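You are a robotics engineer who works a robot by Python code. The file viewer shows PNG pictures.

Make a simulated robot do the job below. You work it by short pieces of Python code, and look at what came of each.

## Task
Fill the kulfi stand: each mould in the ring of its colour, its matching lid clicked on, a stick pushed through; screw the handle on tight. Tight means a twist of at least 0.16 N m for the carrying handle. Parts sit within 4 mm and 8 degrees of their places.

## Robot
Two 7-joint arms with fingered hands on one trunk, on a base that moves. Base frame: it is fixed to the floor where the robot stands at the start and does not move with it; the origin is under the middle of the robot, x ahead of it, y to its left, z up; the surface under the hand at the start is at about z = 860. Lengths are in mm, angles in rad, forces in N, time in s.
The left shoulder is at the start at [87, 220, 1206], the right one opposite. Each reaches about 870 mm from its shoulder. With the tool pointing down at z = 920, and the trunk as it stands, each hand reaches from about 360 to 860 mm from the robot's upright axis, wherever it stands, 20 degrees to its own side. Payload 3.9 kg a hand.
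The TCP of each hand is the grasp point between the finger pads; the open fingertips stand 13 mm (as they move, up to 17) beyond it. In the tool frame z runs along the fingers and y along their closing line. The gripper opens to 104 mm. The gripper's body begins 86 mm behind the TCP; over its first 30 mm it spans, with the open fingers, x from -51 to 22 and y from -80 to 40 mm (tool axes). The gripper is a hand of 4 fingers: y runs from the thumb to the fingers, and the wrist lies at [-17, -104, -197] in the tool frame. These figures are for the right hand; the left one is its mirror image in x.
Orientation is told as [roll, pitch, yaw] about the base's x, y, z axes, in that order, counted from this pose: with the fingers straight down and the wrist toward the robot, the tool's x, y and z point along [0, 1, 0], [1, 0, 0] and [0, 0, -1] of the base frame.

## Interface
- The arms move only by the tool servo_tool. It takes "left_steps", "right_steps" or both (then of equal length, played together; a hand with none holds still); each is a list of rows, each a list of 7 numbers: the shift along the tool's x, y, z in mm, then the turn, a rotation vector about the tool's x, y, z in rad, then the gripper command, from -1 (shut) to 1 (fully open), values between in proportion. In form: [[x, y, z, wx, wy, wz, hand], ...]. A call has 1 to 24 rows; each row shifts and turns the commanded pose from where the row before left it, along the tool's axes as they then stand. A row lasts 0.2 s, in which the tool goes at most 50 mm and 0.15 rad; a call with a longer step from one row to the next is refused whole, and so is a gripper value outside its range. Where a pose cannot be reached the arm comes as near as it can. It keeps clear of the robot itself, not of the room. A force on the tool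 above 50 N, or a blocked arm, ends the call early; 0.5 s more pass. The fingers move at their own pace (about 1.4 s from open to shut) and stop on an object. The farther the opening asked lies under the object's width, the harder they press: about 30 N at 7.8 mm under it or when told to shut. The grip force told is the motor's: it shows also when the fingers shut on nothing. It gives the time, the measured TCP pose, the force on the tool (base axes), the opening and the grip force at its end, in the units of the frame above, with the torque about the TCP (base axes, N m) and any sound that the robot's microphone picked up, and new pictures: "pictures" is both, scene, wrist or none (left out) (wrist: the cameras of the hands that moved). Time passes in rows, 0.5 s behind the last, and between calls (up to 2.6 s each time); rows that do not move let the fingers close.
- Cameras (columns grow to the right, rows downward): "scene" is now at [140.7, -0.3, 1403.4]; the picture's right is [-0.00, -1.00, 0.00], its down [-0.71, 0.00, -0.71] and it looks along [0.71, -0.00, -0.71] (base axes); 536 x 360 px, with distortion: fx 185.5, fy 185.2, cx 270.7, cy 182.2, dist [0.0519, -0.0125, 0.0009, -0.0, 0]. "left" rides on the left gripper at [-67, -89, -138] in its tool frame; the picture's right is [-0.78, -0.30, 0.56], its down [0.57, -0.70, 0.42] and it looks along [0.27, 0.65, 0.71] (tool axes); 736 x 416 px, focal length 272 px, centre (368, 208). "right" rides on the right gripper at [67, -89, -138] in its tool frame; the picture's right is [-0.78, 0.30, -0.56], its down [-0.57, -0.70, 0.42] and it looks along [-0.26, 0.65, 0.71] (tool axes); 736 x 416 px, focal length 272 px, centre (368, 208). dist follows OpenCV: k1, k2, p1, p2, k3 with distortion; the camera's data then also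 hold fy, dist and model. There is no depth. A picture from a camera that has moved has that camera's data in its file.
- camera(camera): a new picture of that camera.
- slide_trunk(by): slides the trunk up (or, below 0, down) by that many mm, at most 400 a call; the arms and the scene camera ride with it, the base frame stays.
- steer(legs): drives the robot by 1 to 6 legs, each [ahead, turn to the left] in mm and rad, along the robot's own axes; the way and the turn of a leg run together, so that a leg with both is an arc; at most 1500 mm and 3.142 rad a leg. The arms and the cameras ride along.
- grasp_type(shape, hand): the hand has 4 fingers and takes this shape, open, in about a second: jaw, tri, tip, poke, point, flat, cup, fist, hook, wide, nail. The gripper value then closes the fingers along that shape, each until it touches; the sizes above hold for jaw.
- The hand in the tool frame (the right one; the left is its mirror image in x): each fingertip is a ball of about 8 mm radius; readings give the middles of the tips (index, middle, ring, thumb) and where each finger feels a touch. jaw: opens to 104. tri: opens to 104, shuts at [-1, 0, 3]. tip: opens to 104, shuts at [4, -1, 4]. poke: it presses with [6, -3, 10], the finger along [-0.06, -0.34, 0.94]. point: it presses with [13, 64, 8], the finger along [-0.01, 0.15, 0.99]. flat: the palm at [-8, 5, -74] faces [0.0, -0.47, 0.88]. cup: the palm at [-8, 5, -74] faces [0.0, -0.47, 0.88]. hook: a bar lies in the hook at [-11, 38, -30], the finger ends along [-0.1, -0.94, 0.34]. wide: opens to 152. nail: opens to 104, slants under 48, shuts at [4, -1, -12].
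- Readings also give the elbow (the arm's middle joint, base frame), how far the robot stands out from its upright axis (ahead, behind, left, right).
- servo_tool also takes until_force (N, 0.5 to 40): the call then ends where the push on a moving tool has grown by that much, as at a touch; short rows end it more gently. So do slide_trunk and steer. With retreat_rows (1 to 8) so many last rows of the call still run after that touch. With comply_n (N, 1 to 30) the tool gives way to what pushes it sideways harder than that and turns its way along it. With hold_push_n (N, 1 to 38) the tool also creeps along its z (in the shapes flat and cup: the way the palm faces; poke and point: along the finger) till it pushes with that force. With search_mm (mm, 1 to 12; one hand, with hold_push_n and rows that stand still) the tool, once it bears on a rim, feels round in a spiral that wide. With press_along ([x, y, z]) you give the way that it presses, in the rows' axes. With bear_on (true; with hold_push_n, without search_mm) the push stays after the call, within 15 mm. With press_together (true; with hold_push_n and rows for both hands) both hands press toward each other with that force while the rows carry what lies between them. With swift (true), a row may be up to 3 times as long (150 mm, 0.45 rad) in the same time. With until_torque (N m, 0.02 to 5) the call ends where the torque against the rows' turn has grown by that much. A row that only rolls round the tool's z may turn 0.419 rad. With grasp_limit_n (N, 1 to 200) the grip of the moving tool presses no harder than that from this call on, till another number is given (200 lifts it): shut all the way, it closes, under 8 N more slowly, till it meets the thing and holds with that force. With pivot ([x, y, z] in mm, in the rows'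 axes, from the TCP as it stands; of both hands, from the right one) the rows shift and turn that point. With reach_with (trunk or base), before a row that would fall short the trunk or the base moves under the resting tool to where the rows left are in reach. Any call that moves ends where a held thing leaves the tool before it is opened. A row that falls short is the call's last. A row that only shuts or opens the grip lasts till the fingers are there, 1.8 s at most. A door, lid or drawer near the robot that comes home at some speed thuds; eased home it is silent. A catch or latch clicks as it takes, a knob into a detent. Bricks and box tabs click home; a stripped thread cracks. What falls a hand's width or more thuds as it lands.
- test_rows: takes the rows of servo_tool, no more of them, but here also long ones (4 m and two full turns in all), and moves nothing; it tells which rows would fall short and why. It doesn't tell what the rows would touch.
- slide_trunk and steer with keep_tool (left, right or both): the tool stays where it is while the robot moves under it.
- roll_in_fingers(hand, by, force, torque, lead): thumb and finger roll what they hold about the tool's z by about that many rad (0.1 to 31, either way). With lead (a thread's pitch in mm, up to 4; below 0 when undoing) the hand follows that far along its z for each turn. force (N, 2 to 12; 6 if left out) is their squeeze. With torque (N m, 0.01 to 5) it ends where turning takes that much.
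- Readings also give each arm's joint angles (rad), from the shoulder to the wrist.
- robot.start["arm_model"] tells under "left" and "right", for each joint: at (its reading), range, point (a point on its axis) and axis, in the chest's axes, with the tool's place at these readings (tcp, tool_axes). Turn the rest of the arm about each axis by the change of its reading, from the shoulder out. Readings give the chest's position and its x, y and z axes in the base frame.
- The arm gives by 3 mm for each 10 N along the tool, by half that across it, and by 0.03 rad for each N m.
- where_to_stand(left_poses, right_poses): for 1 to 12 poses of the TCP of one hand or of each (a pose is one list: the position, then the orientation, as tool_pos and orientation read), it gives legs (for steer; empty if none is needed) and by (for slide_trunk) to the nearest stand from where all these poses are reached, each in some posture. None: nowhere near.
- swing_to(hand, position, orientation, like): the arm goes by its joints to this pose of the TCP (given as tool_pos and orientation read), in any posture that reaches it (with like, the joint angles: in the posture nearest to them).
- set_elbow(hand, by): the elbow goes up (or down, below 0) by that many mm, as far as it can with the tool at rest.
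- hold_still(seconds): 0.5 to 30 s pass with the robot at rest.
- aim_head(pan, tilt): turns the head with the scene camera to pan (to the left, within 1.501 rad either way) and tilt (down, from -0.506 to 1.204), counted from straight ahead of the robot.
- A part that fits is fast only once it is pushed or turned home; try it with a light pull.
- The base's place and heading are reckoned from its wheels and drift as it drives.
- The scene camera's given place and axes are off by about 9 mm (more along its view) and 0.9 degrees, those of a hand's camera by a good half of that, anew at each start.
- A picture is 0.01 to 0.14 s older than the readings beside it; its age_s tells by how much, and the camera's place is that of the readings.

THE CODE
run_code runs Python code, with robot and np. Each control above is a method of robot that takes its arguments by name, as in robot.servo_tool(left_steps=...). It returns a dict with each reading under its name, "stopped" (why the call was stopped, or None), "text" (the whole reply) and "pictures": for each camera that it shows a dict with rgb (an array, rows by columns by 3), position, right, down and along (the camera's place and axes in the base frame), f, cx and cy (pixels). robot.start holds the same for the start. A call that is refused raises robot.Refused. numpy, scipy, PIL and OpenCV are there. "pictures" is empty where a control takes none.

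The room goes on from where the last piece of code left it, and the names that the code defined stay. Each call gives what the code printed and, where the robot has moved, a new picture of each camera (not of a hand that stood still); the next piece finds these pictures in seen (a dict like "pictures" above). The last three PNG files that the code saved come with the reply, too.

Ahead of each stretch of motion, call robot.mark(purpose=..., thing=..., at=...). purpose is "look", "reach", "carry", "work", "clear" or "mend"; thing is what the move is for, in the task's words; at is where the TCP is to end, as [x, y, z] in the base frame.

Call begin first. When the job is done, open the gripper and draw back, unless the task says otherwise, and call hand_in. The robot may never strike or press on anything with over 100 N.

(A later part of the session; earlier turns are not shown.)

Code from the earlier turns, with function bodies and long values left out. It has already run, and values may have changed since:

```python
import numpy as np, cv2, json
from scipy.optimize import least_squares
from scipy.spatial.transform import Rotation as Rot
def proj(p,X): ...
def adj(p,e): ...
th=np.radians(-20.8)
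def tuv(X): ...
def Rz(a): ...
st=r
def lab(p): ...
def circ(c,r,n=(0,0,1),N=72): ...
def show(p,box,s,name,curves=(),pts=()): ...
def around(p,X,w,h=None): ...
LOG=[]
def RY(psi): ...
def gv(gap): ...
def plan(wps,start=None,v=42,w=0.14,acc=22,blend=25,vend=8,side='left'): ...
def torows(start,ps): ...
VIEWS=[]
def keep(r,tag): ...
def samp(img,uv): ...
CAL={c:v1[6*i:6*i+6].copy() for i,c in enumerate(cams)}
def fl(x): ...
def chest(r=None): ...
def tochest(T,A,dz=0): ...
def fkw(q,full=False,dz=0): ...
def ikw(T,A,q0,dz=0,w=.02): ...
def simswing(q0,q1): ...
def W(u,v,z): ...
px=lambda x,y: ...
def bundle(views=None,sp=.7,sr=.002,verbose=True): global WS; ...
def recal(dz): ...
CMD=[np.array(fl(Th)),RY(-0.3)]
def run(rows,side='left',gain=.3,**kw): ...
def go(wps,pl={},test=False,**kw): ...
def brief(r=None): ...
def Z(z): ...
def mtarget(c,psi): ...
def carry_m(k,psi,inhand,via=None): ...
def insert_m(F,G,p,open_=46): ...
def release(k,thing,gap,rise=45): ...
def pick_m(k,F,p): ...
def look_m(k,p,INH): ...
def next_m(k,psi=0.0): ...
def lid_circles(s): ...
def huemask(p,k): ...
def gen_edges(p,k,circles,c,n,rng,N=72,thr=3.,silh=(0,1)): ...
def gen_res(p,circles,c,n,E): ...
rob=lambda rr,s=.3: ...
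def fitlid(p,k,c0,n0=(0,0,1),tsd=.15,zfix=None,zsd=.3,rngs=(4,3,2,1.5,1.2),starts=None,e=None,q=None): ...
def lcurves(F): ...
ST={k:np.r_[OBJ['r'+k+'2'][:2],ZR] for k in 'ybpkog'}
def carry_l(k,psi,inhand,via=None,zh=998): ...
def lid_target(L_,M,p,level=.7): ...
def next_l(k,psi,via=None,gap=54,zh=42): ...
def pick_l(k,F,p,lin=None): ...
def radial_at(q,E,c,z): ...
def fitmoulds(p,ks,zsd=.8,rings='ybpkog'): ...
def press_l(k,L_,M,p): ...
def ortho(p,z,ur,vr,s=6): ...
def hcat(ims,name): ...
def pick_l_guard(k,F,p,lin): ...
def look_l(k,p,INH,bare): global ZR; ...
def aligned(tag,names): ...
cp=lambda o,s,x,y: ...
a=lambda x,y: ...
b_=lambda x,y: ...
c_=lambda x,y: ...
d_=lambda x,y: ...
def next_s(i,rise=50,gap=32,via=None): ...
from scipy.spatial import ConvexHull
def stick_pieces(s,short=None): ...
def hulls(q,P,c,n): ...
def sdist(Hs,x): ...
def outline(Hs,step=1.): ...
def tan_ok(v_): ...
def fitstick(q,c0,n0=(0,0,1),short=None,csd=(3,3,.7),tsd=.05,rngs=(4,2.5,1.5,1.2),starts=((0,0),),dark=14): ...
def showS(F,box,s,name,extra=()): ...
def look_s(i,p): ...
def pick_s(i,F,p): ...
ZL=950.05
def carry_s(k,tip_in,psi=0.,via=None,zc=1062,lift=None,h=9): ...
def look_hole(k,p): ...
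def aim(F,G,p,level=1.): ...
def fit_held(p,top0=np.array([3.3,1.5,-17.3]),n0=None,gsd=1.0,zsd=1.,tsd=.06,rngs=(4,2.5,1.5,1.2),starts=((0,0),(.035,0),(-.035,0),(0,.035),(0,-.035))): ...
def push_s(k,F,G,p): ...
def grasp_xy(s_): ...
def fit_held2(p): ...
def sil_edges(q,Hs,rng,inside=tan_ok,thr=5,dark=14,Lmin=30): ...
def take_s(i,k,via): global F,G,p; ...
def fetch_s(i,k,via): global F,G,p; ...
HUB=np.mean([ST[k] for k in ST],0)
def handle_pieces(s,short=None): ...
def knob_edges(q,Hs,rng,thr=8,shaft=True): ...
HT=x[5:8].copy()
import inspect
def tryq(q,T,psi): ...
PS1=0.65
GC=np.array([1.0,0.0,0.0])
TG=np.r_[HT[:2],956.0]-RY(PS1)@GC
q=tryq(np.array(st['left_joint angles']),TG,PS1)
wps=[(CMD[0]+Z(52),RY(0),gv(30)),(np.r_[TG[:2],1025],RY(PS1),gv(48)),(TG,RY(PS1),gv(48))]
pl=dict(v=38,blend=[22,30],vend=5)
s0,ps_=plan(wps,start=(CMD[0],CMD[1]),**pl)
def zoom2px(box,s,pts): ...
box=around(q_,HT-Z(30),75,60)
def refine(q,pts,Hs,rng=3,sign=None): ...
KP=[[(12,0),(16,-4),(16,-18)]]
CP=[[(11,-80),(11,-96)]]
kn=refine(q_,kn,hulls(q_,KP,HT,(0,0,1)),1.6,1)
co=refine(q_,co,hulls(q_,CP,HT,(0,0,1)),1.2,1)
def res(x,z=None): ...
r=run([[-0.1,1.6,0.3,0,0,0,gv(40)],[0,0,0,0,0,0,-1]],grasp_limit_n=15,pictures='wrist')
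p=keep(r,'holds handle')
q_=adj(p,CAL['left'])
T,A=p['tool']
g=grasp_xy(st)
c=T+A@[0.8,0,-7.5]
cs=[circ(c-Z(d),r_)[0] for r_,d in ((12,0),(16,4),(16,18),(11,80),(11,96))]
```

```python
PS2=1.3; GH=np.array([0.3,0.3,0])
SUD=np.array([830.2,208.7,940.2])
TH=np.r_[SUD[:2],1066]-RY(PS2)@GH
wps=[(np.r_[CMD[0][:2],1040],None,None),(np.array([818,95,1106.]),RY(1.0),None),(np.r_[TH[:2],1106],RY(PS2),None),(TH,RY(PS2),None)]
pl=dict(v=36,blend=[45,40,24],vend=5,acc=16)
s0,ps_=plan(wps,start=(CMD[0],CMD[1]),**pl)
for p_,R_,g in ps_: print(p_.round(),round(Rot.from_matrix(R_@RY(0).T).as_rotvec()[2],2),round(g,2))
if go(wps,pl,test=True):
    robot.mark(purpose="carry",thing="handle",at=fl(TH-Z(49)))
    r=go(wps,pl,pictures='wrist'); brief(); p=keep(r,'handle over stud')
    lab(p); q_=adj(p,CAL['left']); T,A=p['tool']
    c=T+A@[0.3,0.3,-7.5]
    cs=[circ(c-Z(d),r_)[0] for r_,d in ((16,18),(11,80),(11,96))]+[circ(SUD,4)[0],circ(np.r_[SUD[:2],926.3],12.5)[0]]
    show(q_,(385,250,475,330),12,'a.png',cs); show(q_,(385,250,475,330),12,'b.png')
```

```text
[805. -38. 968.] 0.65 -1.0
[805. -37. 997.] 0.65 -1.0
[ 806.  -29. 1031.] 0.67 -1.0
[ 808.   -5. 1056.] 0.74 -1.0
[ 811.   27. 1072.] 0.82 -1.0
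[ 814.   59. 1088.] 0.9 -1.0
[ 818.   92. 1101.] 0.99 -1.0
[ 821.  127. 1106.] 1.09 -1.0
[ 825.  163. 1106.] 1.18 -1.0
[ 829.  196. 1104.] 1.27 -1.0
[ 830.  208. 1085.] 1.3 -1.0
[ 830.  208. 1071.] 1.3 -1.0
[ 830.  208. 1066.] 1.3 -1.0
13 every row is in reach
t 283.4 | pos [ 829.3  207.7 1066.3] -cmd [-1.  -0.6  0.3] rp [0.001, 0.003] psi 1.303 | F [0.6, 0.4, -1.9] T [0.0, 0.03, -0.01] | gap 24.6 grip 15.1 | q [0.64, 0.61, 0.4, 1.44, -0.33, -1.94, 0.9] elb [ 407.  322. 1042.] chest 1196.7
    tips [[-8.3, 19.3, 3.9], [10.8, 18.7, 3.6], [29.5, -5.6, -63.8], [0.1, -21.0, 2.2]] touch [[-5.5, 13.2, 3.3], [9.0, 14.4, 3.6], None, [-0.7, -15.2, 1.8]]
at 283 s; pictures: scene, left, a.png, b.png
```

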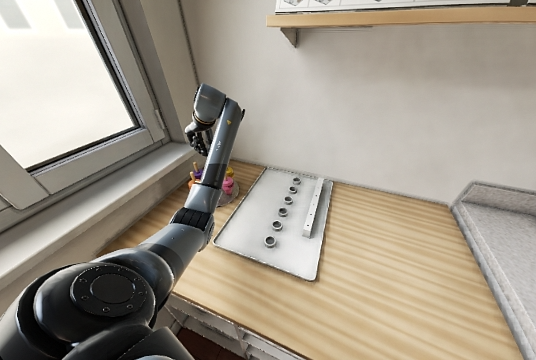

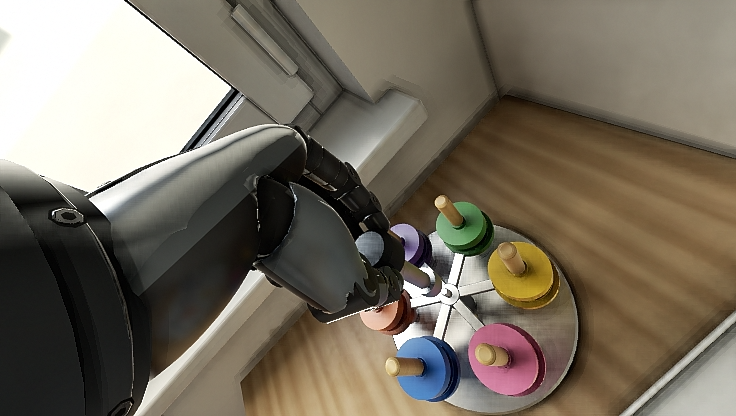

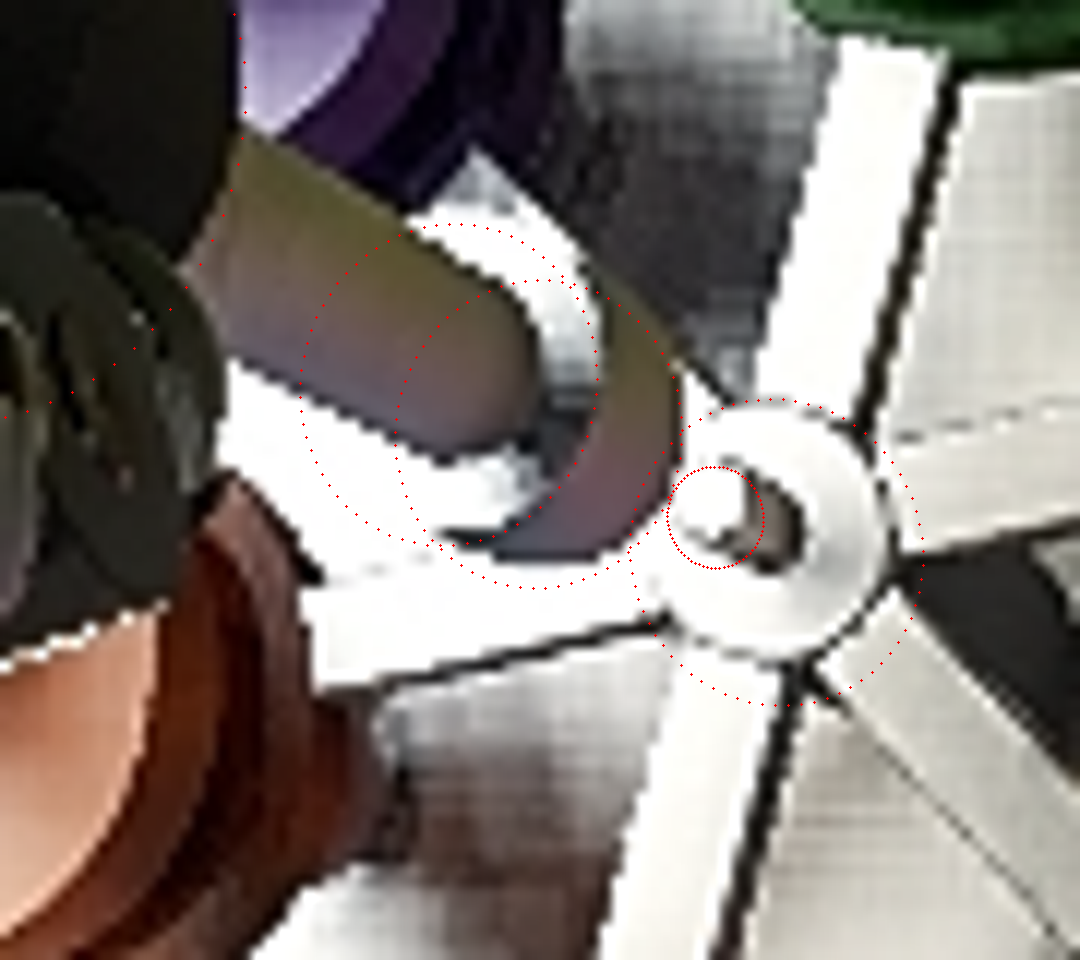

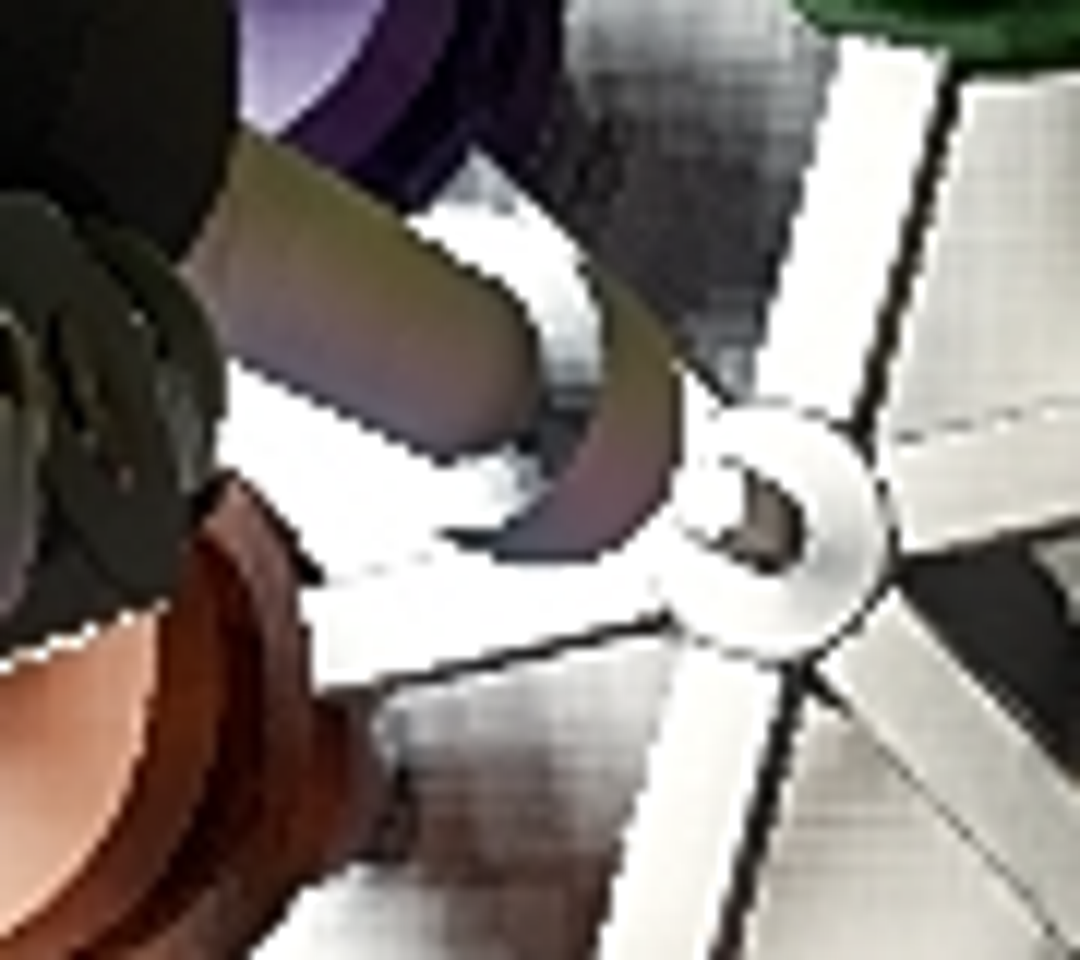

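```python
def ring_d(q,c,r_,pts,n=(0,0,1)):
    h=ConvexHull(proj(q,circ(c,r_,n,90)[0])); return (pts@h.equations[:,:2].T+h.equations[:,2]).max(1)
def ring_ref(q,c,r_,pts,rng=1.3,mode='grad'):
    L=lab(q)[...,0]; h=ConvexHull(proj(q,circ(c,r_,(0,0,1),90)[0])); out=[]; ts=np.arange(-rng,rng+.01,.1)
    for x in pts:
        g=h.equations[np.argmax(h.equations[:,:2]@x+h.equations[:,2]),:2]; v_=samp(L,x+np.outer(ts,g))
        d=np.abs(np.gradient(v_)) if mode=='grad' else v_.max()-v_
        w_=np.clip(d-.6*d.max(),0,None); out.append(x+g*(w_*ts).sum()/w_.sum())
    return np.array(out)
# reference: picture with the foot still on the tray
p0=VIEWS[-2]; q0=adj(p0,CAL['left']); T0,A0=p0['tool']; b0=(340,205,460,315)
bot=zoom2px(b0,9,[(915,720),(908,755),(890,790),(860,818),(825,834),(790,836),(755,826)]); top=zoom2px(b0,9,[(740,567),(775,574),(848,660),(848,700),(835,740),(810,772)])
kb=zoom2px(b0,9,[(520,325),(555,358),(580,400),(592,450),(590,500),(578,545),(560,585)])
for zb in (864.3,866.3):
    f=lambda x: np.r_[ring_d(q0,np.r_[x[:2],zb],x[2],bot),ring_d(q0,np.r_[x[:2],zb+x[3]],x[2],top),(x[2]-11)/.3]
    o=least_squares(f,[805,-38,11,16]); print('foot on tray',zb,o.x.round(2),'tool',(A0.T@(np.r_[o.x[:2],zb]-T0)).round(2),np.abs(o.fun).max().round(2))
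for zk in (943,945):
    o=least_squares(lambda x:ring_d(q0,np.r_[x,zk],16,kb),[805,-38]); print('knob',zk,o.x.round(2),(A0.T@(np.r_[o.x,zk]-T0)).round(2),np.abs(o.fun).max().round(2))
b1=(385,250,475,330); T,A=p['tool']
top=zoom2px(b1,12,[(585,265),(600,310),(603,350),(582,440),(555,485),(520,515),(480,532)])
bot=zoom2px(b1,12,[(682,400),(682,450),(668,495),(640,528),(600,553),(560,563),(510,560)])
hub=zoom2px(b1,12,[(770,400),(830,412),(884,480),(892,530),(870,615),(845,640),(760,663),(730,655),(695,637)])
c0=T+A@[0,1,90.5]
bot=ring_ref(q_,c0,11,bot); top=ring_ref(q_,c0+Z(16),11,top); hub=ring_ref(q_,np.r_[SUD[:2],926.3]+[0,1,0],10.7,hub,mode='dark')
for zt in (88.5,90.5):
    f=lambda x: np.r_[ring_d(q_,T+A@np.r_[x[:2],zt],x[2],bot),ring_d(q_,T+A@np.r_[x[:2],zt-x[3]],x[2],top),(x[2]-11)/.3]
    o=least_squares(f,[0,1,11,16]); print('foot now',zt,o.x.round(2),(T+A@np.r_[o.x[:2],zt]).round(2),np.round(o.fun,1))
oh=least_squares(lambda x:ring_d(q_,np.r_[x[:2],926.3],x[2],hub),[830,209,11]); print('hub',oh.x.round(2),oh.fun.round(1))
# lids in the same picture
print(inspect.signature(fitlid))
Cs=[]
for k in 'gykb':
    F=fitlid(p,k,np.r_[ST[k][:2],ZL]); print(k,F['c'].round(2),(F['c'][:2]-ST[k][:2]).round(2),F['n'].round(3),round(F['med'],2))
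cs=[circ(T+A@np.r_[o.x[:2],zt-d],o.x[2])[0] for d in (0,o.x[3])]+[circ(np.r_[oh.x[:2],z],r_)[0] for z,r_ in ((926.3,oh.x[2]),(926.3,4),(939.2,4),(940.2,3))]
show(q_,b1,12,'a.png',cs,[top,bot,hub])
```

```text
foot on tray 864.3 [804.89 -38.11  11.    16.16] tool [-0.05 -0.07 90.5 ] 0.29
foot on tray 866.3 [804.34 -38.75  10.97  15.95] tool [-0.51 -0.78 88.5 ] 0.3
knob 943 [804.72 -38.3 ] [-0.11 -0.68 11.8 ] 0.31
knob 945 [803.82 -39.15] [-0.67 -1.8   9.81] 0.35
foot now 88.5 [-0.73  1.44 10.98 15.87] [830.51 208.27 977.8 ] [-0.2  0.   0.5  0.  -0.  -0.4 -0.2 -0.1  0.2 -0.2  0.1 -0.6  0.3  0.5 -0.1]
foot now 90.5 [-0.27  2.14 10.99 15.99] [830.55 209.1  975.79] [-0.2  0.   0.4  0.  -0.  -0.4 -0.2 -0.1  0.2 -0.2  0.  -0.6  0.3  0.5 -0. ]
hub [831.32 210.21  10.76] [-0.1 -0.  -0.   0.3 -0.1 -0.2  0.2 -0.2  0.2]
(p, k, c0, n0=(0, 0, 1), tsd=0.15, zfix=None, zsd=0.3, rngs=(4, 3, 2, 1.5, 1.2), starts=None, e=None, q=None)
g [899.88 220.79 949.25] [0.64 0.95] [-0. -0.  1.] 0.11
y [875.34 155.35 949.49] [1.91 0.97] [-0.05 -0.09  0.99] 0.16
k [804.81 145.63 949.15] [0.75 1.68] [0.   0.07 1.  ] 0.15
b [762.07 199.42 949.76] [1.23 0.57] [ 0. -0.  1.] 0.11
at 283 s; pictures: a.png
```

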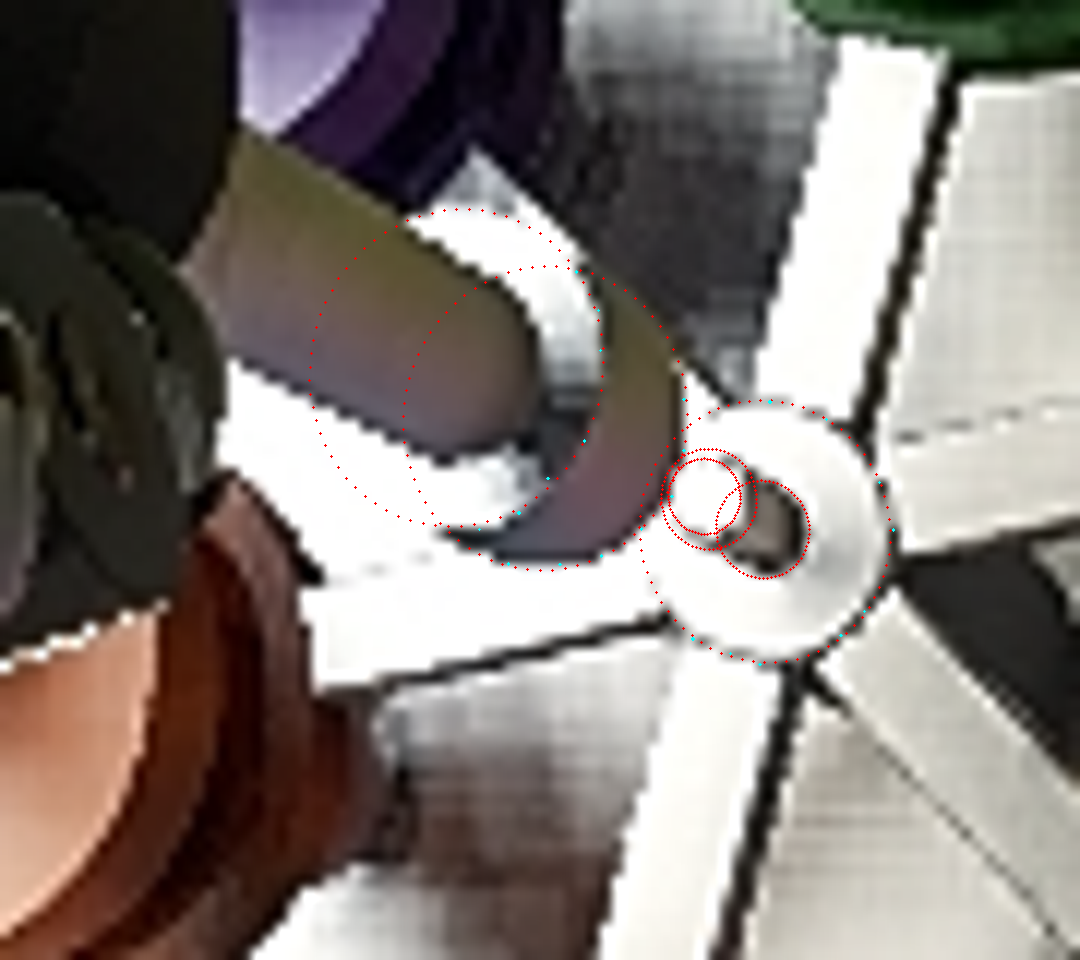

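```python
T,A=p['tool']
foot_t=np.array([-0.3,2.0,90.2]); knob_t=np.array([0.3,0.0,3.0])
ax=A@(foot_t-knob_t); ax/=np.linalg.norm(ax)
dR=Rot.from_rotvec(np.cross(ax,[0,0,-1.])).as_matrix()
hubp=np.array([831.1,210.1])
A2=dR@A; T2=np.r_[hubp,940.2+2.5]-A2@foot_t
dT=T2-T; print(ax.round(4),dT.round(2),T2.round(1))
RH=dR@CMD[1]; TH2=CMD[0]+dT
robot.mark(purpose="carry",thing="handle",at=fl(TH2-Z(8)))
r=go([(TH2+Z(12),RH,None),(TH2,RH,None)],dict(v=16,acc=12,vend=3,blend=8)); 
brief()
dn=CMD[1].T@np.array([0,0,-1.2])
r=run([[*map(float,dn),0,0,0,-1]]*13,until_force=2.5,pictures='wrist'); brief(); p=keep(r,'handle on stud')
lab(p); q_=adj(p,CAL['left']); T,A=p['tool']
cs=[circ(T+A@foot_t+Z(d),11)[0] for d in (0,16)]+[circ(np.r_[SUD[:2],926.3],10.8)[0]]
show(q_,(385,250,475,330),12,'a.png',cs)
```

```text
[ 0.02  0.01 -1.  ] [  2.1    2.27 -33.38] [ 831.4  210.  1032.9]
t 285.4 | pos [ 831.7  209.9 1034.9] -cmd [-0.5 -0.5  1.6] rp [0.007, 0.019] psi 1.303 | F [0.1, -0.4, -1.2] T [-0.03, -0.01, 0.03] | gap 24.6 grip 15.2 | q [0.6, 0.57, 0.42, 1.43, -0.32, -1.89, 0.92] elb [ 396.  318. 1026.] chest 1196.7
    tips [[-8.3, 19.3, 3.9], [10.8, 18.7, 3.6], [29.5, -5.6, -63.8], [0.1, -21.0, 2.2]] touch [[-6.2, 14.1, 3.3], [9.0, 13.9, 3.8], None, [-1.0, -15.5, 1.9]]
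t 288.1 | pos [ 832.4  208.2 1023.4] -cmd [ 0.2 -2.2 -0.7] rp [0.007, 0.019] psi 1.303 | F [-1.0, -2.1, -2.3] T [0.0, -0.03, -0.03] | gap 23.1 grip 14.4 | q [0.58, 0.56, 0.42, 1.42, -0.33, -1.87, 0.93] elb [ 394.  316. 1021.] chest 1196.7
    tips [[-7.8, 18.2, 4.8], [10.8, 18.7, 3.6], [30.3, -3.7, -64.2], [-0.7, -22.0, 3.1]] touch [[-5.6, 14.2, 4.4], [9.1, 13.6, 3.9], None, [0.1, -16.0, 2.7]]
    STOP stopped in row 11 (left hand): the force on the tool changed by as much as was asked; the commanded pose now l
at 288 s; pictures: scene, left, a.png
```

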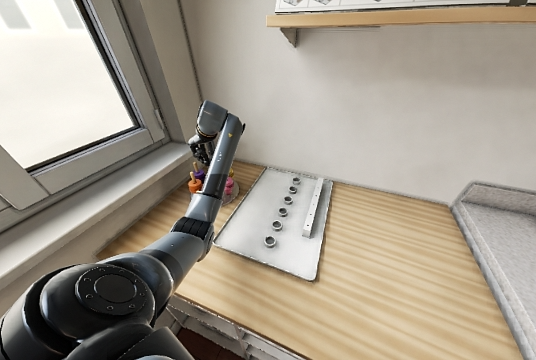

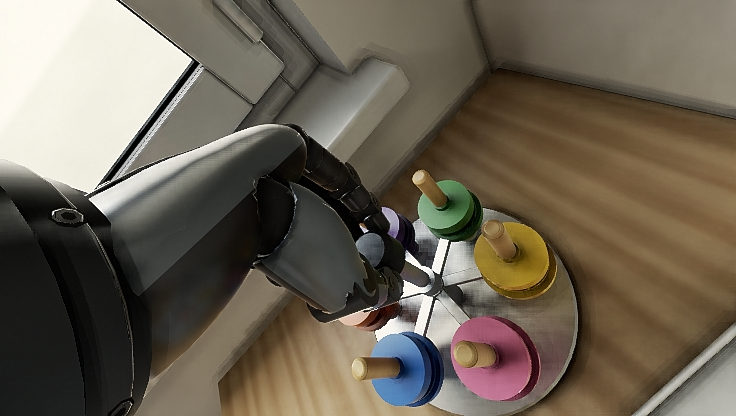

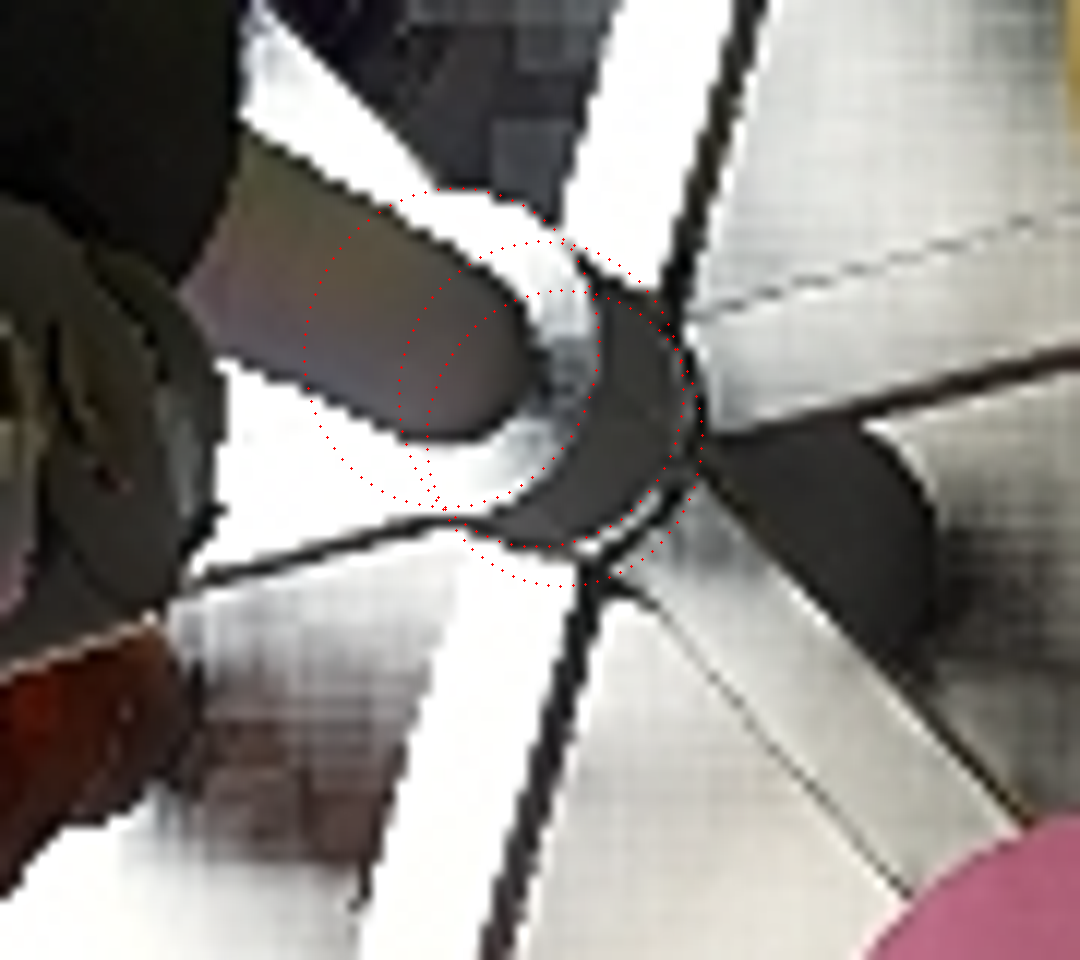

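```python
print(st['text'][:900])
T,A=p['tool']
Cs=[]
for k in 'gykb':
    F=fitlid(p,k,np.r_[ST[k][:2],ZL]); Cs.append(F['c']-np.r_[ST[k][:2],ZL]); print(k,F['c'].round(2),Cs[-1].round(2),F['n'].round(3),round(F['med'],2))
top=zoom2px(b1,12,[(450,188),(500,195),(580,265),(600,320),(598,380),(575,440),(540,485),(500,510)])
bot=zoom2px(b1,12,[(650,490),(620,525),(580,546),(540,550),(500,540)])
c0=T+A@foot_t; top=ring_ref(q_,c0+Z(16),11,top); bot=ring_ref(q_,c0,11,bot)
f=lambda x: np.r_[ring_d(q_,T+A@np.r_[x[:2],90.2],11,bot),ring_d(q_,T+A@np.r_[x[:2],74.2],11,top)]
o=least_squares(f,[0,1]); print('foot',o.x.round(2),(T+A@np.r_[o.x,90.2]).round(2),o.fun.round(1))
for pp in VIEWS[-3:]:
    qq=adj(pp,CAL['left']); T_,A_=pp['tool']; c=T_+A_@[0,0,11.5]
    ring=proj(qq,circ(c,16,A_[:,2],90)[0]); pts=ring[(ring[:,0]>400)&(ring[:,1]>243)&(ring[:,1]<270)]
    pts=ring_ref(qq,c,16,pts,2)
    ok=least_squares(lambda x:rob(ring_d(qq,T_+A_@np.r_[x,11.5],16,pts,A_[:,2])),[0,0]); print(pp['tag'],'knob in tool',ok.x.round(2),(T_+A_@np.r_[ok.x,11.5]).round(2),len(pts))
```

```text
t: 288.1
left_tool_pos: [832.4, 208.2, 1023.4]
left_orientation: [0.007, 0.019, 0.94]
left_ft_force: [-1.0, -2.1, -2.3]
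left_ft_torque: [0.0, -0.03, -0.03]
left_finger_gap: 23.1
left_grasp_force: 14.4
left_shape: tri
left_fingertips: [[-7.8, 18.2, 4.8], [10.8, 18.7, 3.6], [30.3, -3.7, -64.2], [-0.7, -22.0, 3.1]]
left_touch: [[-5.6, 14.2, 4.4], [9.1, 13.6, 3.9], -, [0.1, -16.0, 2.7]]
left_joint angles: [0.581, 0.562, 0.421, 1.424, -0.326, -1.874, 0.929]
left_elbow: [480.1, 155.5, 1021.4]
right_tool_pos: [388.6, -528.5, 1170.8]
right_orientation: [-0.002, -0.001, -0.611]
right_ft_force: [0.1, -0.9, -0.3]
right_ft_torque: [0.01, -0.02, 0.02]
right_finger_gap: 103.7
right_grasp_force: 0.0
right_shape: jaw
right_fingertips: [[11.6, 58.8, 2.8], [-11.8, 60.8, 3.4], [-35.0, 59.8, -0.1], [-0.2, -60.2, 1.1]]
right_joint angles: [1.007, 1.297, -0.412, 1.735, -1.881, 1.559, -2.59]
right_elbow: [-10.
g [900.01 219.63 950.62] [ 0.76 -0.22  0.57] [-0.01 -0.    1.  ] 0.13
y [875.38 154.56 950.82] [1.95 0.18 0.77] [-0.09 -0.03  0.99] 0.12
k [805.2  144.14 950.35] [1.14 0.19 0.3 ] [0.01 0.02 1.  ] 0.16
b [762.51 198.34 950.81] [ 1.67 -0.51  0.76] [-0.01  0.    1.  ] 0.12
foot [-0.34  1.38] [831.97 208.11 933.19] [ 0.2  0.2 -0.5 -0.1 -0.4 -0.  -0.6  0.3 -0.3 -0.  -0.1 -0.   0.2]
holds handle knob in tool [-0.3  -0.72] [804.73 -38.49 943.3 ] 18
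handle over stud knob in tool [0.07 2.05] [ 830.43  209.38 1054.79] 18
handle on stud knob in tool [ 0.42 -0.38] [ 831.64  208.01 1011.91] 17
at 288 s; pictures: none, as the robot has not moved
```

```python
print(st['stopped'])
def turnrows(dpsi,step,cen,shift=np.zeros(3),g=-1,ease=True):
    n=int(np.ceil(abs(dpsi)/step-1e-6)); w_=np.ones(n+ (1 if ease else 0))
    if ease: w_[0]=.5; w_[-1]=.5
    s=np.cumsum(w_)/w_.sum(); T0_,A0_=CMD[0],CMD[1]; c=T0_+A0_@cen; ps=[]
    for i,x in enumerate(s):
        Rr=Rz(dpsi*x); ps.append((c+Rr@(T0_-c)+shift*min(1,(i+1)/2),Rr@A0_,g))
    return torows((T0_,A0_),ps)
rows=turnrows(-2.1,.14,np.array([.4,-.3,0]),np.array([-.3,-.5,0]))
t=robot.test_rows(left_steps=rows)['text']; print(len(rows),t.split('\n')[0])
if 'every row' in t:
    robot.mark(purpose="work",thing="handle",at=fl(CMD[0]-Z(2)))
    r=run(rows,hold_push_n=4,until_torque=0.16,pictures='wrist'); brief(); print(r['stopped']); p=keep(r,'stroke 1')
    lab(p); q_=adj(p,CAL['left']); T,A=p['tool']
    cs=[circ(T+A@[-.3,1.4,90.2]+Z(d),11)[0] for d in (0,16)]+[circ(np.r_[SUD[:2],926.3],10.8)[0]]
    show(q_,(385,250,475,330),12,'a.png',cs)
```

```text
stopped in row 11 (left hand): the force on the tool changed by as much as was asked; the commanded pose now lies on the row's line, as far along as the tool got
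16 every row is in reach
t 291.7 | pos [ 829.9  208.9 1021.6] -cmd [-0.1 -0.4  0.8] rp [0.006, 0.015] psi -0.802 | F [-0.5, -2.6, 2.7] T [-0.07, 0.02, 0.01] | gap 22.4 grip 15.1 | q [0.54, 0.88, 0.62, 1.23, 0.96, -1.87, -0.92] elb [ 374.  394. 1074.] chest 1198.8
    tips [[-8.4, 18.9, 4.1], [10.8, 18.7, 3.6], [30.3, -3.7, -64.2], [-0.2, -21.2, 2.6]] touch [[-5.4, 14.6, 4.3], [9.0, 13.8, 3.7], None, [-0.4, -16.5, 3.1]]
None
at 292 s; pictures: scene, left, a.png
```

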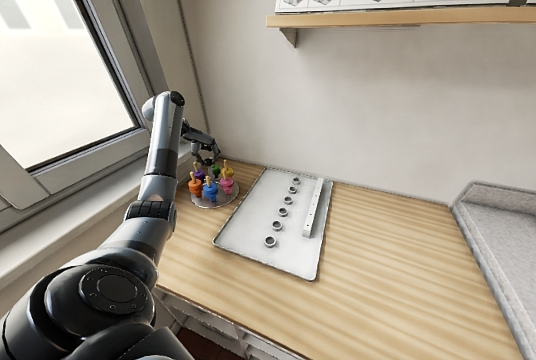

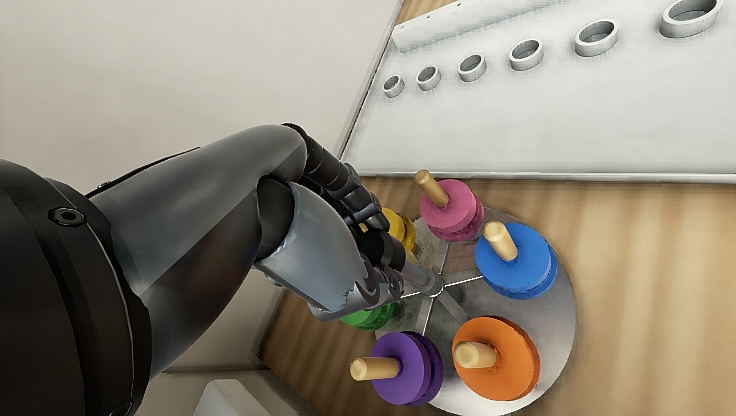

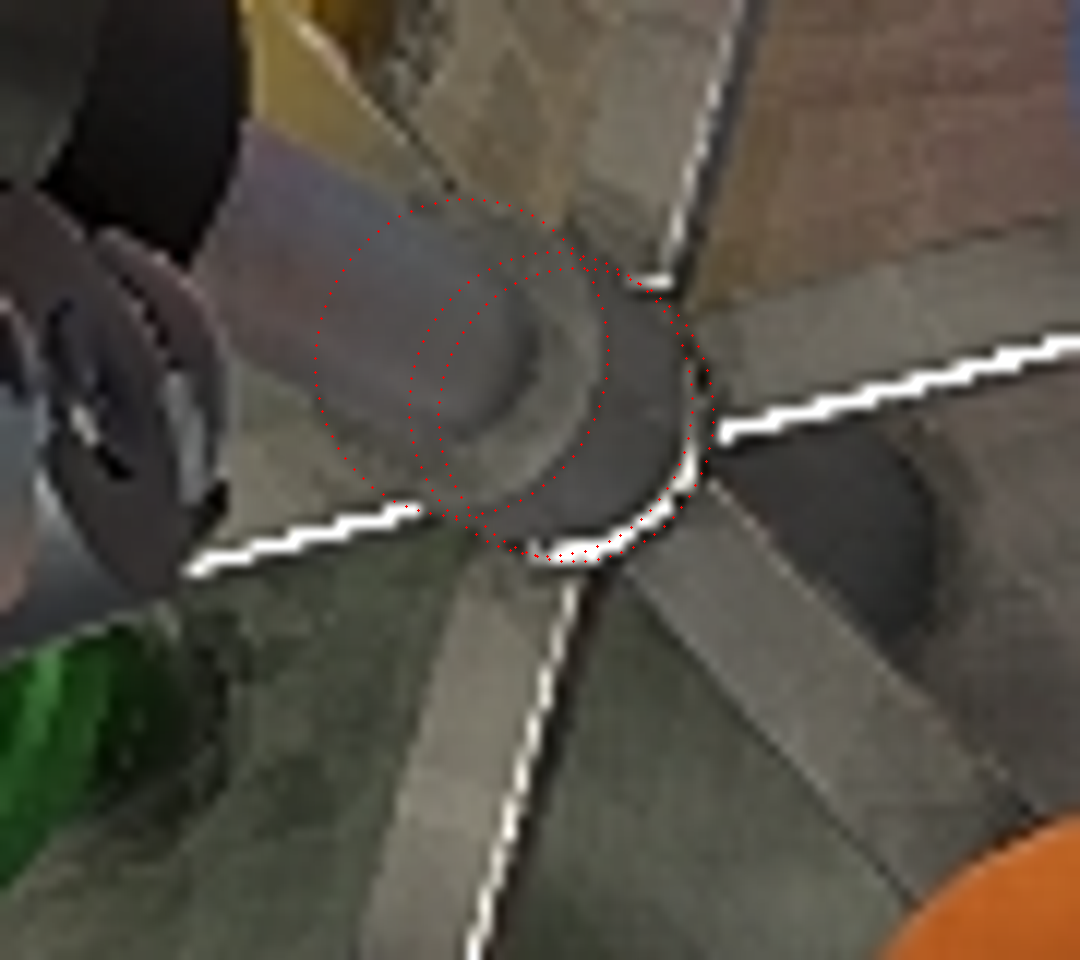

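```python
def psi_now(): return Rot.from_matrix(CMD[1]@RY(0).T).as_rotvec()[2]
def rolls(d,step,g,first=.5,last=.5):
    n=int(np.ceil(abs(d)/step-first-last-1e-6))+2; w_=np.ones(n); w_[0]=first; w_[-1]=last; w_*=d/w_.sum()
    return [[0,0,0,0,0,float(-x),g] for x in w_]
def windback(psi_to,shift,limit=15,gap=40):
    rows=[[0,0,0,0,0,0,gv(gap)]]; ps0=psi_now()
    rows+=torows((CMD[0],CMD[1]),[(CMD[0]+shift,RY(ps0+.14),gv(gap))])
    rows+=rolls(psi_to-ps0-.14,.34,gv(gap),first=.8,last=.45)+[[0,0,0,0,0,0,gv(gap-6)],[0,0,0,0,0,0,-1]]
    return run(rows,grasp_limit_n=limit,pictures='wrist')
def standfit(p,keys=None):
    q=adj(p,CAL['left']); T,A=p['tool']; out={}
    for k in 'ybpkog':
        c=np.r_[ST[k][:2],ZL]; uv=proj(q,c)[0]
        if uv[0]<415 or uv[1]>395: continue
        F=fitlid(p,k,c,tsd=.03)
        if F and F['med']<.3: out[k]=F['c']
    a=np.array([ST[k][:2] for k in out]); b=np.array([out[k][:2] for k in out]); h=np.array(HUB[:2])
    o=least_squares(lambda x:((a-h)@Rz(x[2])[:2,:2].T+h+x[:2]-b).ravel(),[0,0,0]); dz=np.mean([out[k][2] for k in out])-ZL
    print('  stand',''.join(out),'shift',o.x[:2].round(2),'turn deg',np.degrees(o.x[2]).round(2),'TCP over lids',(T[2]-ZL-dz).round(2),'axis in tool',(A.T@(np.r_[h+o.x[:2],T[2]]-T))[:2].round(2))
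    return o.x,dz
for pp in VIEWS[-2:]: standfit(pp)
robot.mark(purpose="work",thing="handle",at=fl(CMD[0]))
r=windback(1.45,np.array([0,-.5,1.3])); brief(); p=keep(r,'regrip 2'); standfit(p)
```

```text
stand ykg shift [1.35 0.05] turn deg 0.24 TCP over lids 72.94 axis in tool [1.44 0.07]
  stand bko shift [-0.15 -0.05] turn deg -0.59 TCP over lids 70.64 axis in tool [-0.07 -0.14]
t 296.7 | pos [ 829.   210.2 1021.4] -cmd [-0.7  1.  -0.5] rp [0.0, -0.002] psi 1.45 | F [0.28, -0.56, 0.45] T [0.06, -0.03, 0.02] | gap 24.6 grip 10.3 | q [0.61, 0.54, 0.41, 1.38, -0.41, -1.91, 1.05] elb [ 400.  310. 1023.] chest 1199.2
    tips [[-9.1, 19.7, 4.4], [10.8, 18.5, 3.5], [30.5, -6.4, -63.1], [0.5, -21.0, 2.1]] touch [[-7.5, 14.7, 3.4], [8.5, 13.3, 3.8], None, [-0.1, -15.0, 1.7]]
  stand ykg shift [ 1.03 -0.51] turn deg 0.11 TCP over lids 70.36 axis in tool [-2.51 -0.56]
at 297 s; pictures: scene, left
```

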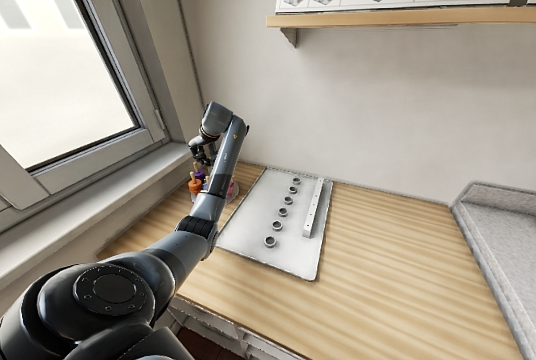

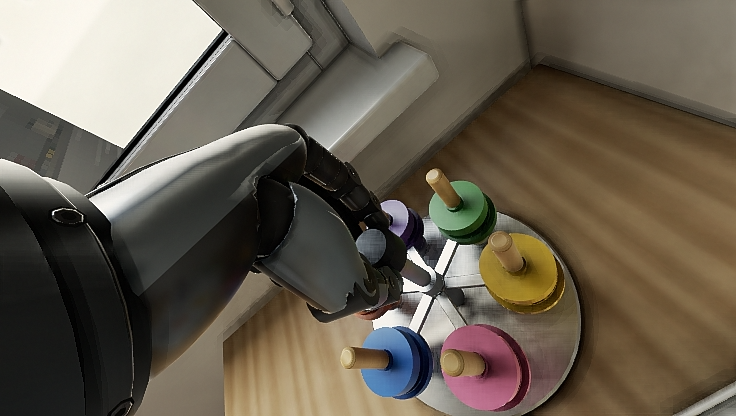

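```python
def knob_tool(pp,zr=11.5):
    qq=adj(pp,CAL['left']); T_,A_=pp['tool']; x=np.zeros(2); L=lab(qq)[...,0]
    for rng in (4,2,1.5):
        ring=proj(qq,circ(T_+A_@np.r_[x,zr],16,A_[:,2],120)[0]); cc=ring.mean(0); pts=ring[(ring[:,0]>cc[0]+9)&(ring[:,1]>241)&(ring[:,1]<269)]; E=[]
        for y in pts:
            g=(y-cc)/np.linalg.norm(y-cc); ts=np.arange(-rng,rng+.01,.1); v_=samp(L,y+np.outer(ts,g)); d=np.gradient(v_); j=d.argmax()
            if d[j]<.8 or j in(0,len(ts)-1): continue
            w_=np.clip(d-.6*d[j],0,None)*(np.abs(ts-ts[j])<1.1); E.append(y+g*(w_*ts).sum()/w_.sum())
        E=np.array(E); x=least_squares(lambda x:np.r_[rob(ring_d(qq,T_+A_@np.r_[x,zr],16,E,A_[:,2])),x/6],x).x
    return x,E,qq
ims=[]
for pp in VIEWS[-5:]:
    x,E,qq=knob_tool(pp); T_,A_=pp['tool']; print(pp['tag'],x.round(2),len(E))
    ims.append(show(qq,(350,220,450,310),4,None,[circ(T_+A_@[0,0,z],r_,A_[:,2])[0] for z,r_ in((11.5,16),(-6.5,12),(74.2,11))],[E]))
hcat(ims,'a.png')
hcat([show(adj(pp,CAL['left']),(350,220,450,310),9,None,[circ(pp['tool'][0]+pp['tool'][1]@[0,0,z],r_,pp['tool'][1][:,2])[0] for z,r_ in((11.5,16),(-6.5,12),(74.2,11))]) for pp in (VIEWS[-3],VIEWS[-1])],'b.png')
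```

```text
holds handle [-0.28 -0.83] 25
handle over stud [0.11 2.24] 19
handle on stud [ 0.96 -0.99] 15
stroke 1 [0.5  0.51] 25
regrip 2 [-2.55 -0.22] 16
at 297 s; pictures: b.png
```

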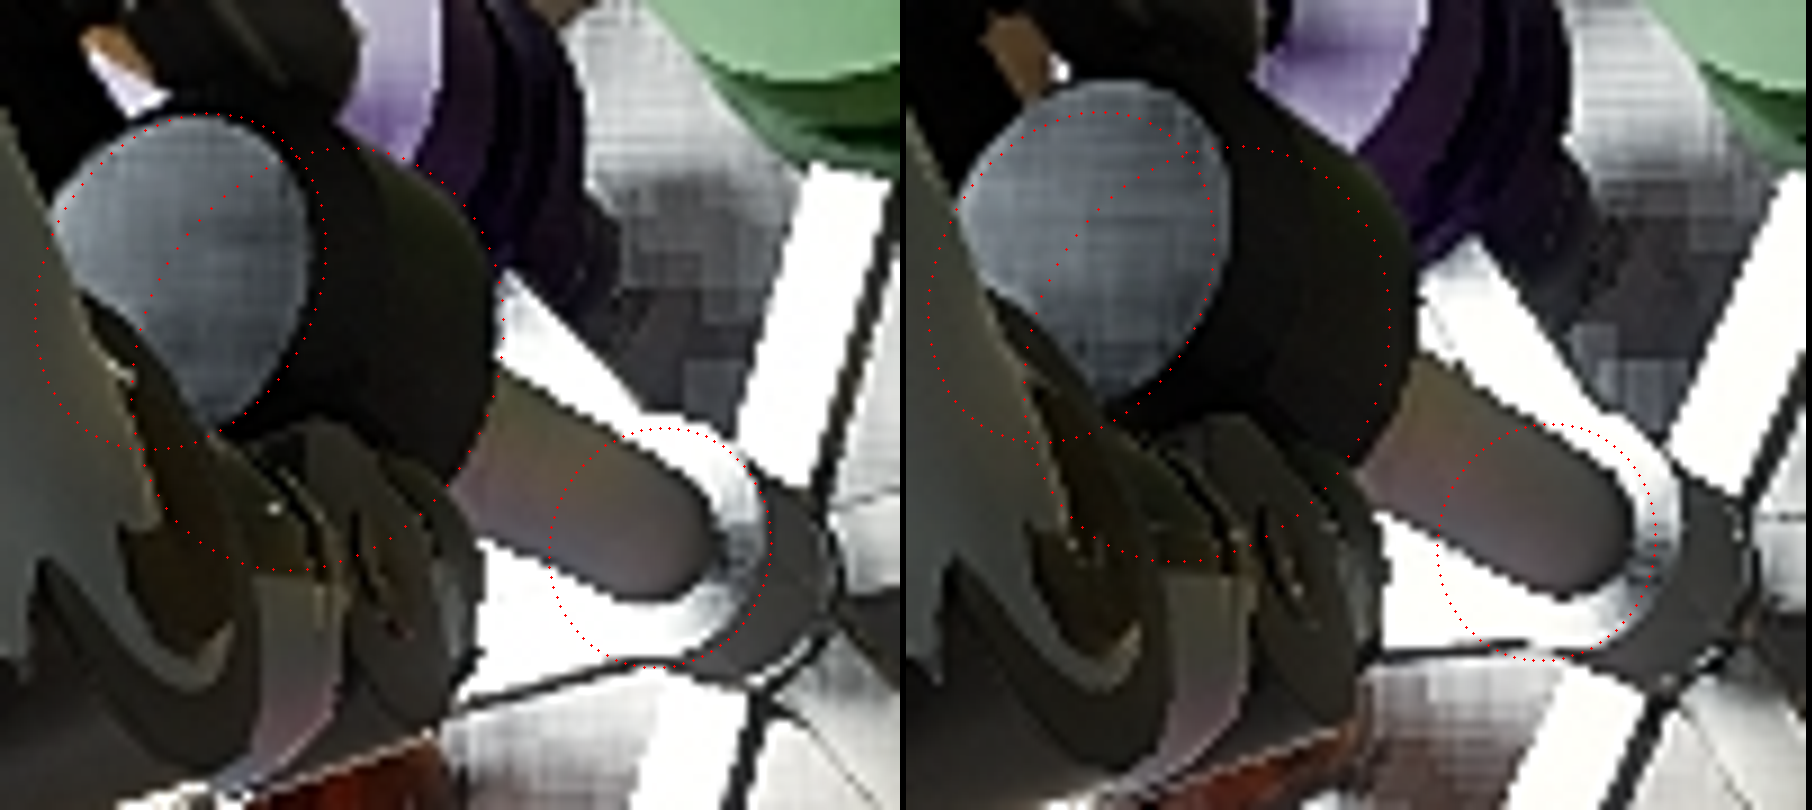

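```python
def stroke(psi_to,piv,push=4,tq=.16,step=.2,tag='stroke'):
    d=psi_to-psi_now(); rows=rolls(d,step,-1); T0_,A0_=CMD[0].copy(),CMD[1].copy()
    try: r=run(rows,hold_push_n=push,until_torque=tq,pivot=[float(piv[0]),float(piv[1]),0.],pictures='wrist')
    except robot.Refused as e:
        print('refused',e); r=run(rolls(d,.148,-1),hold_push_n=push,until_torque=tq,pivot=[float(piv[0]),float(piv[1]),0.],pictures='wrist')
    if r['stopped']: CMD[1]=RY(r['left_orientation'][2]-th)
    c=T0_+A0_@np.r_[piv,0]; print('  commanded xy',(c-CMD[1]@np.r_[piv,0])[:2].round(1))
    brief(); print(r['stopped'],r.get('sound',r.get('sounds'))); p=keep(r,tag); standfit(p); print('  knob in tool',knob_tool(p)[0].round(2)); return p
p=stroke(-0.9,(-1.5,-0.2),tag='stroke 2')
show(p,(385,250,475,330),10,'a.png')
```

```text
commanded xy [832.4 208.6]
t 299.8 | pos [ 832.6  210.4 1019.9] -cmd [-0.1  0.3  1.4] rp [0.003, -0.001] psi -0.896 | F [-0.9, 2.0, 4.7] T [0.01, 0.04, 0.06] | gap 24.1 grip 14.9 | q [0.57, 0.91, 0.6, 1.14, 1.01, -1.88, -1.02] elb [ 380.  398. 1080.] chest 1198.9
    tips [[-9.1, 19.7, 4.4], [10.9, 18.5, 2.5], [30.5, -4.2, -63.9], [-0.1, -21.4, 2.8]] touch [[-7.8, 14.8, 3.4], [9.3, 12.8, 2.5], None, [0.1, -14.5, 3.1]]
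None None
  stand bko shift [-1.47  0.06] turn deg 0.05 TCP over lids 68.86 axis in tool [-4.33 -0.04]
  knob in tool [-3.35  1.53]
at 300 s; pictures: scene, left, a.png
```

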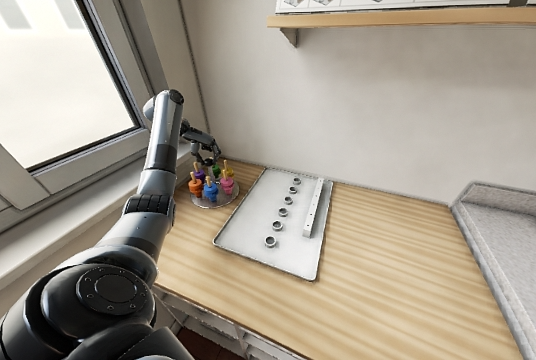

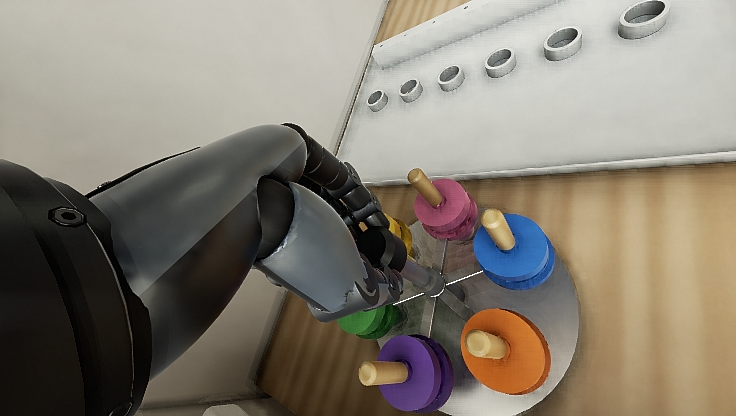

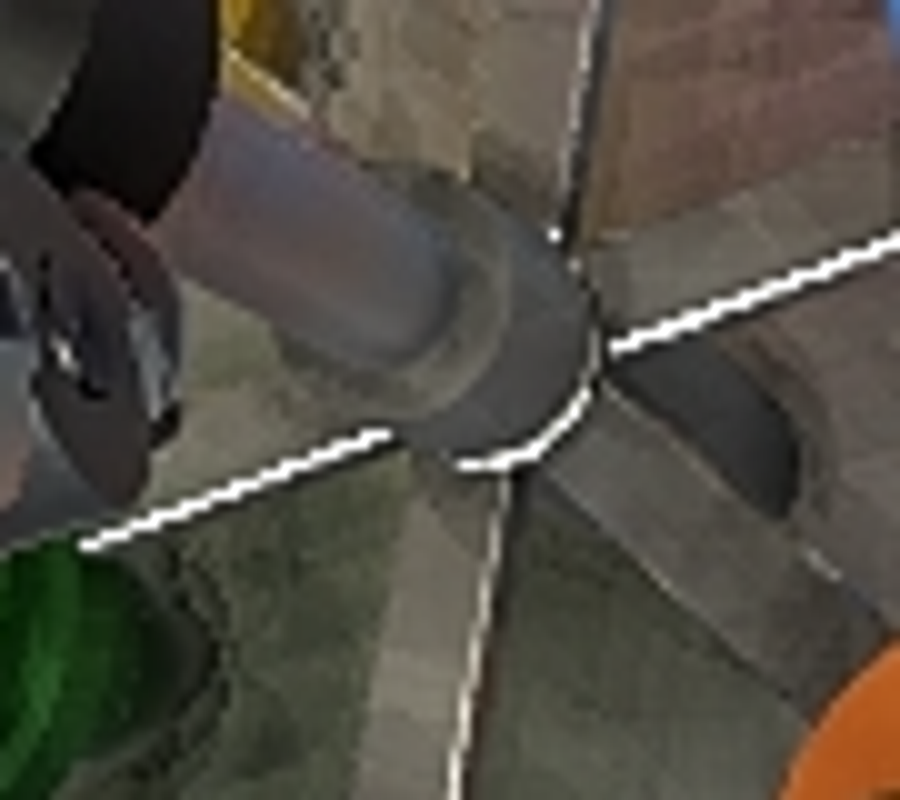

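```python
robot.mark(purpose="work",thing="handle",at=fl(CMD[0]+[-1.8,-1.4,0]))
r=windback(1.45,np.array([-1.8,-1.4,1.7])); brief(); p=keep(r,'regrip 3'); standfit(p); kx=knob_tool(p)[0]; print('  knob in tool',kx.round(2))
show(p,(350,220,470,320),8,'b.png')
if np.abs(kx).max()<3 and np.linalg.norm(st['left_ft_force'])<6:
    p=stroke(-0.9,(float(np.clip((kx[0]+.7)*.5,-1,1)),0.),tag='stroke 3')
    show(p,(385,250,475,330),10,'a.png')
```

```text
t 305.2 | pos [ 831.8  207.9 1020.5] -cmd [ 0.6 -0.6  0.2] rp [0.003, -0.004] psi 1.45 | F [0.18, 0.71, -0.03] T [0.01, 0.01, -0.04] | gap 27.2 grip 10.6 | q [0.59, 0.58, 0.37, 1.38, -0.35, -1.92, 1.09] elb [ 398.  318. 1026.] chest 1198.6
    tips [[-9.4, 21.6, 4.2], [11.6, 20.0, 4.0], [29.8, -7.4, -55.2], [-0.2, -21.3, 1.4]] touch [[-6.7, 14.8, 3.3], [9.0, 15.1, 3.9], None, [-0.1, -15.3, 2.0]]
  stand ykg shift [0.68 1.06] turn deg 0.13 TCP over lids 70.79 axis in tool [2.08 1.4 ]
  knob in tool [1.51 1.4 ]
  commanded xy [829.4 208.6]
t 308.2 | pos [ 829.9  209.1 1019.6] -cmd [0.1 0.5 1. ] rp [0.002, -0.001] psi -0.902 | F [1.0, 3.2, 3.5] T [0.04, -0.01, 0.02] | gap 24.0 grip 14.9 | q [0.54, 0.93, 0.57, 1.16, 1.07, -1.87, -1.0] elb [ 374.  406. 1088.] chest 1198.4
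    tips [[-8.0, 19.1, 4.5], [10.9, 18.7, 3.3], [30.4, -4.3, -63.7], [-0.5, -21.5, 3.1]] touch [[-6.0, 14.1, 3.8], [9.1, 14.5, 4.7], None, [1.0, -15.1, 2.8]]
None None
  stand bko shift [-0.96  0.52] turn deg -0.34 TCP over lids 69.04 axis in tool [-0.74 -0.72]
  knob in tool [0.32 0.26]
at 308 s; pictures: scene, b.png, a.png
```

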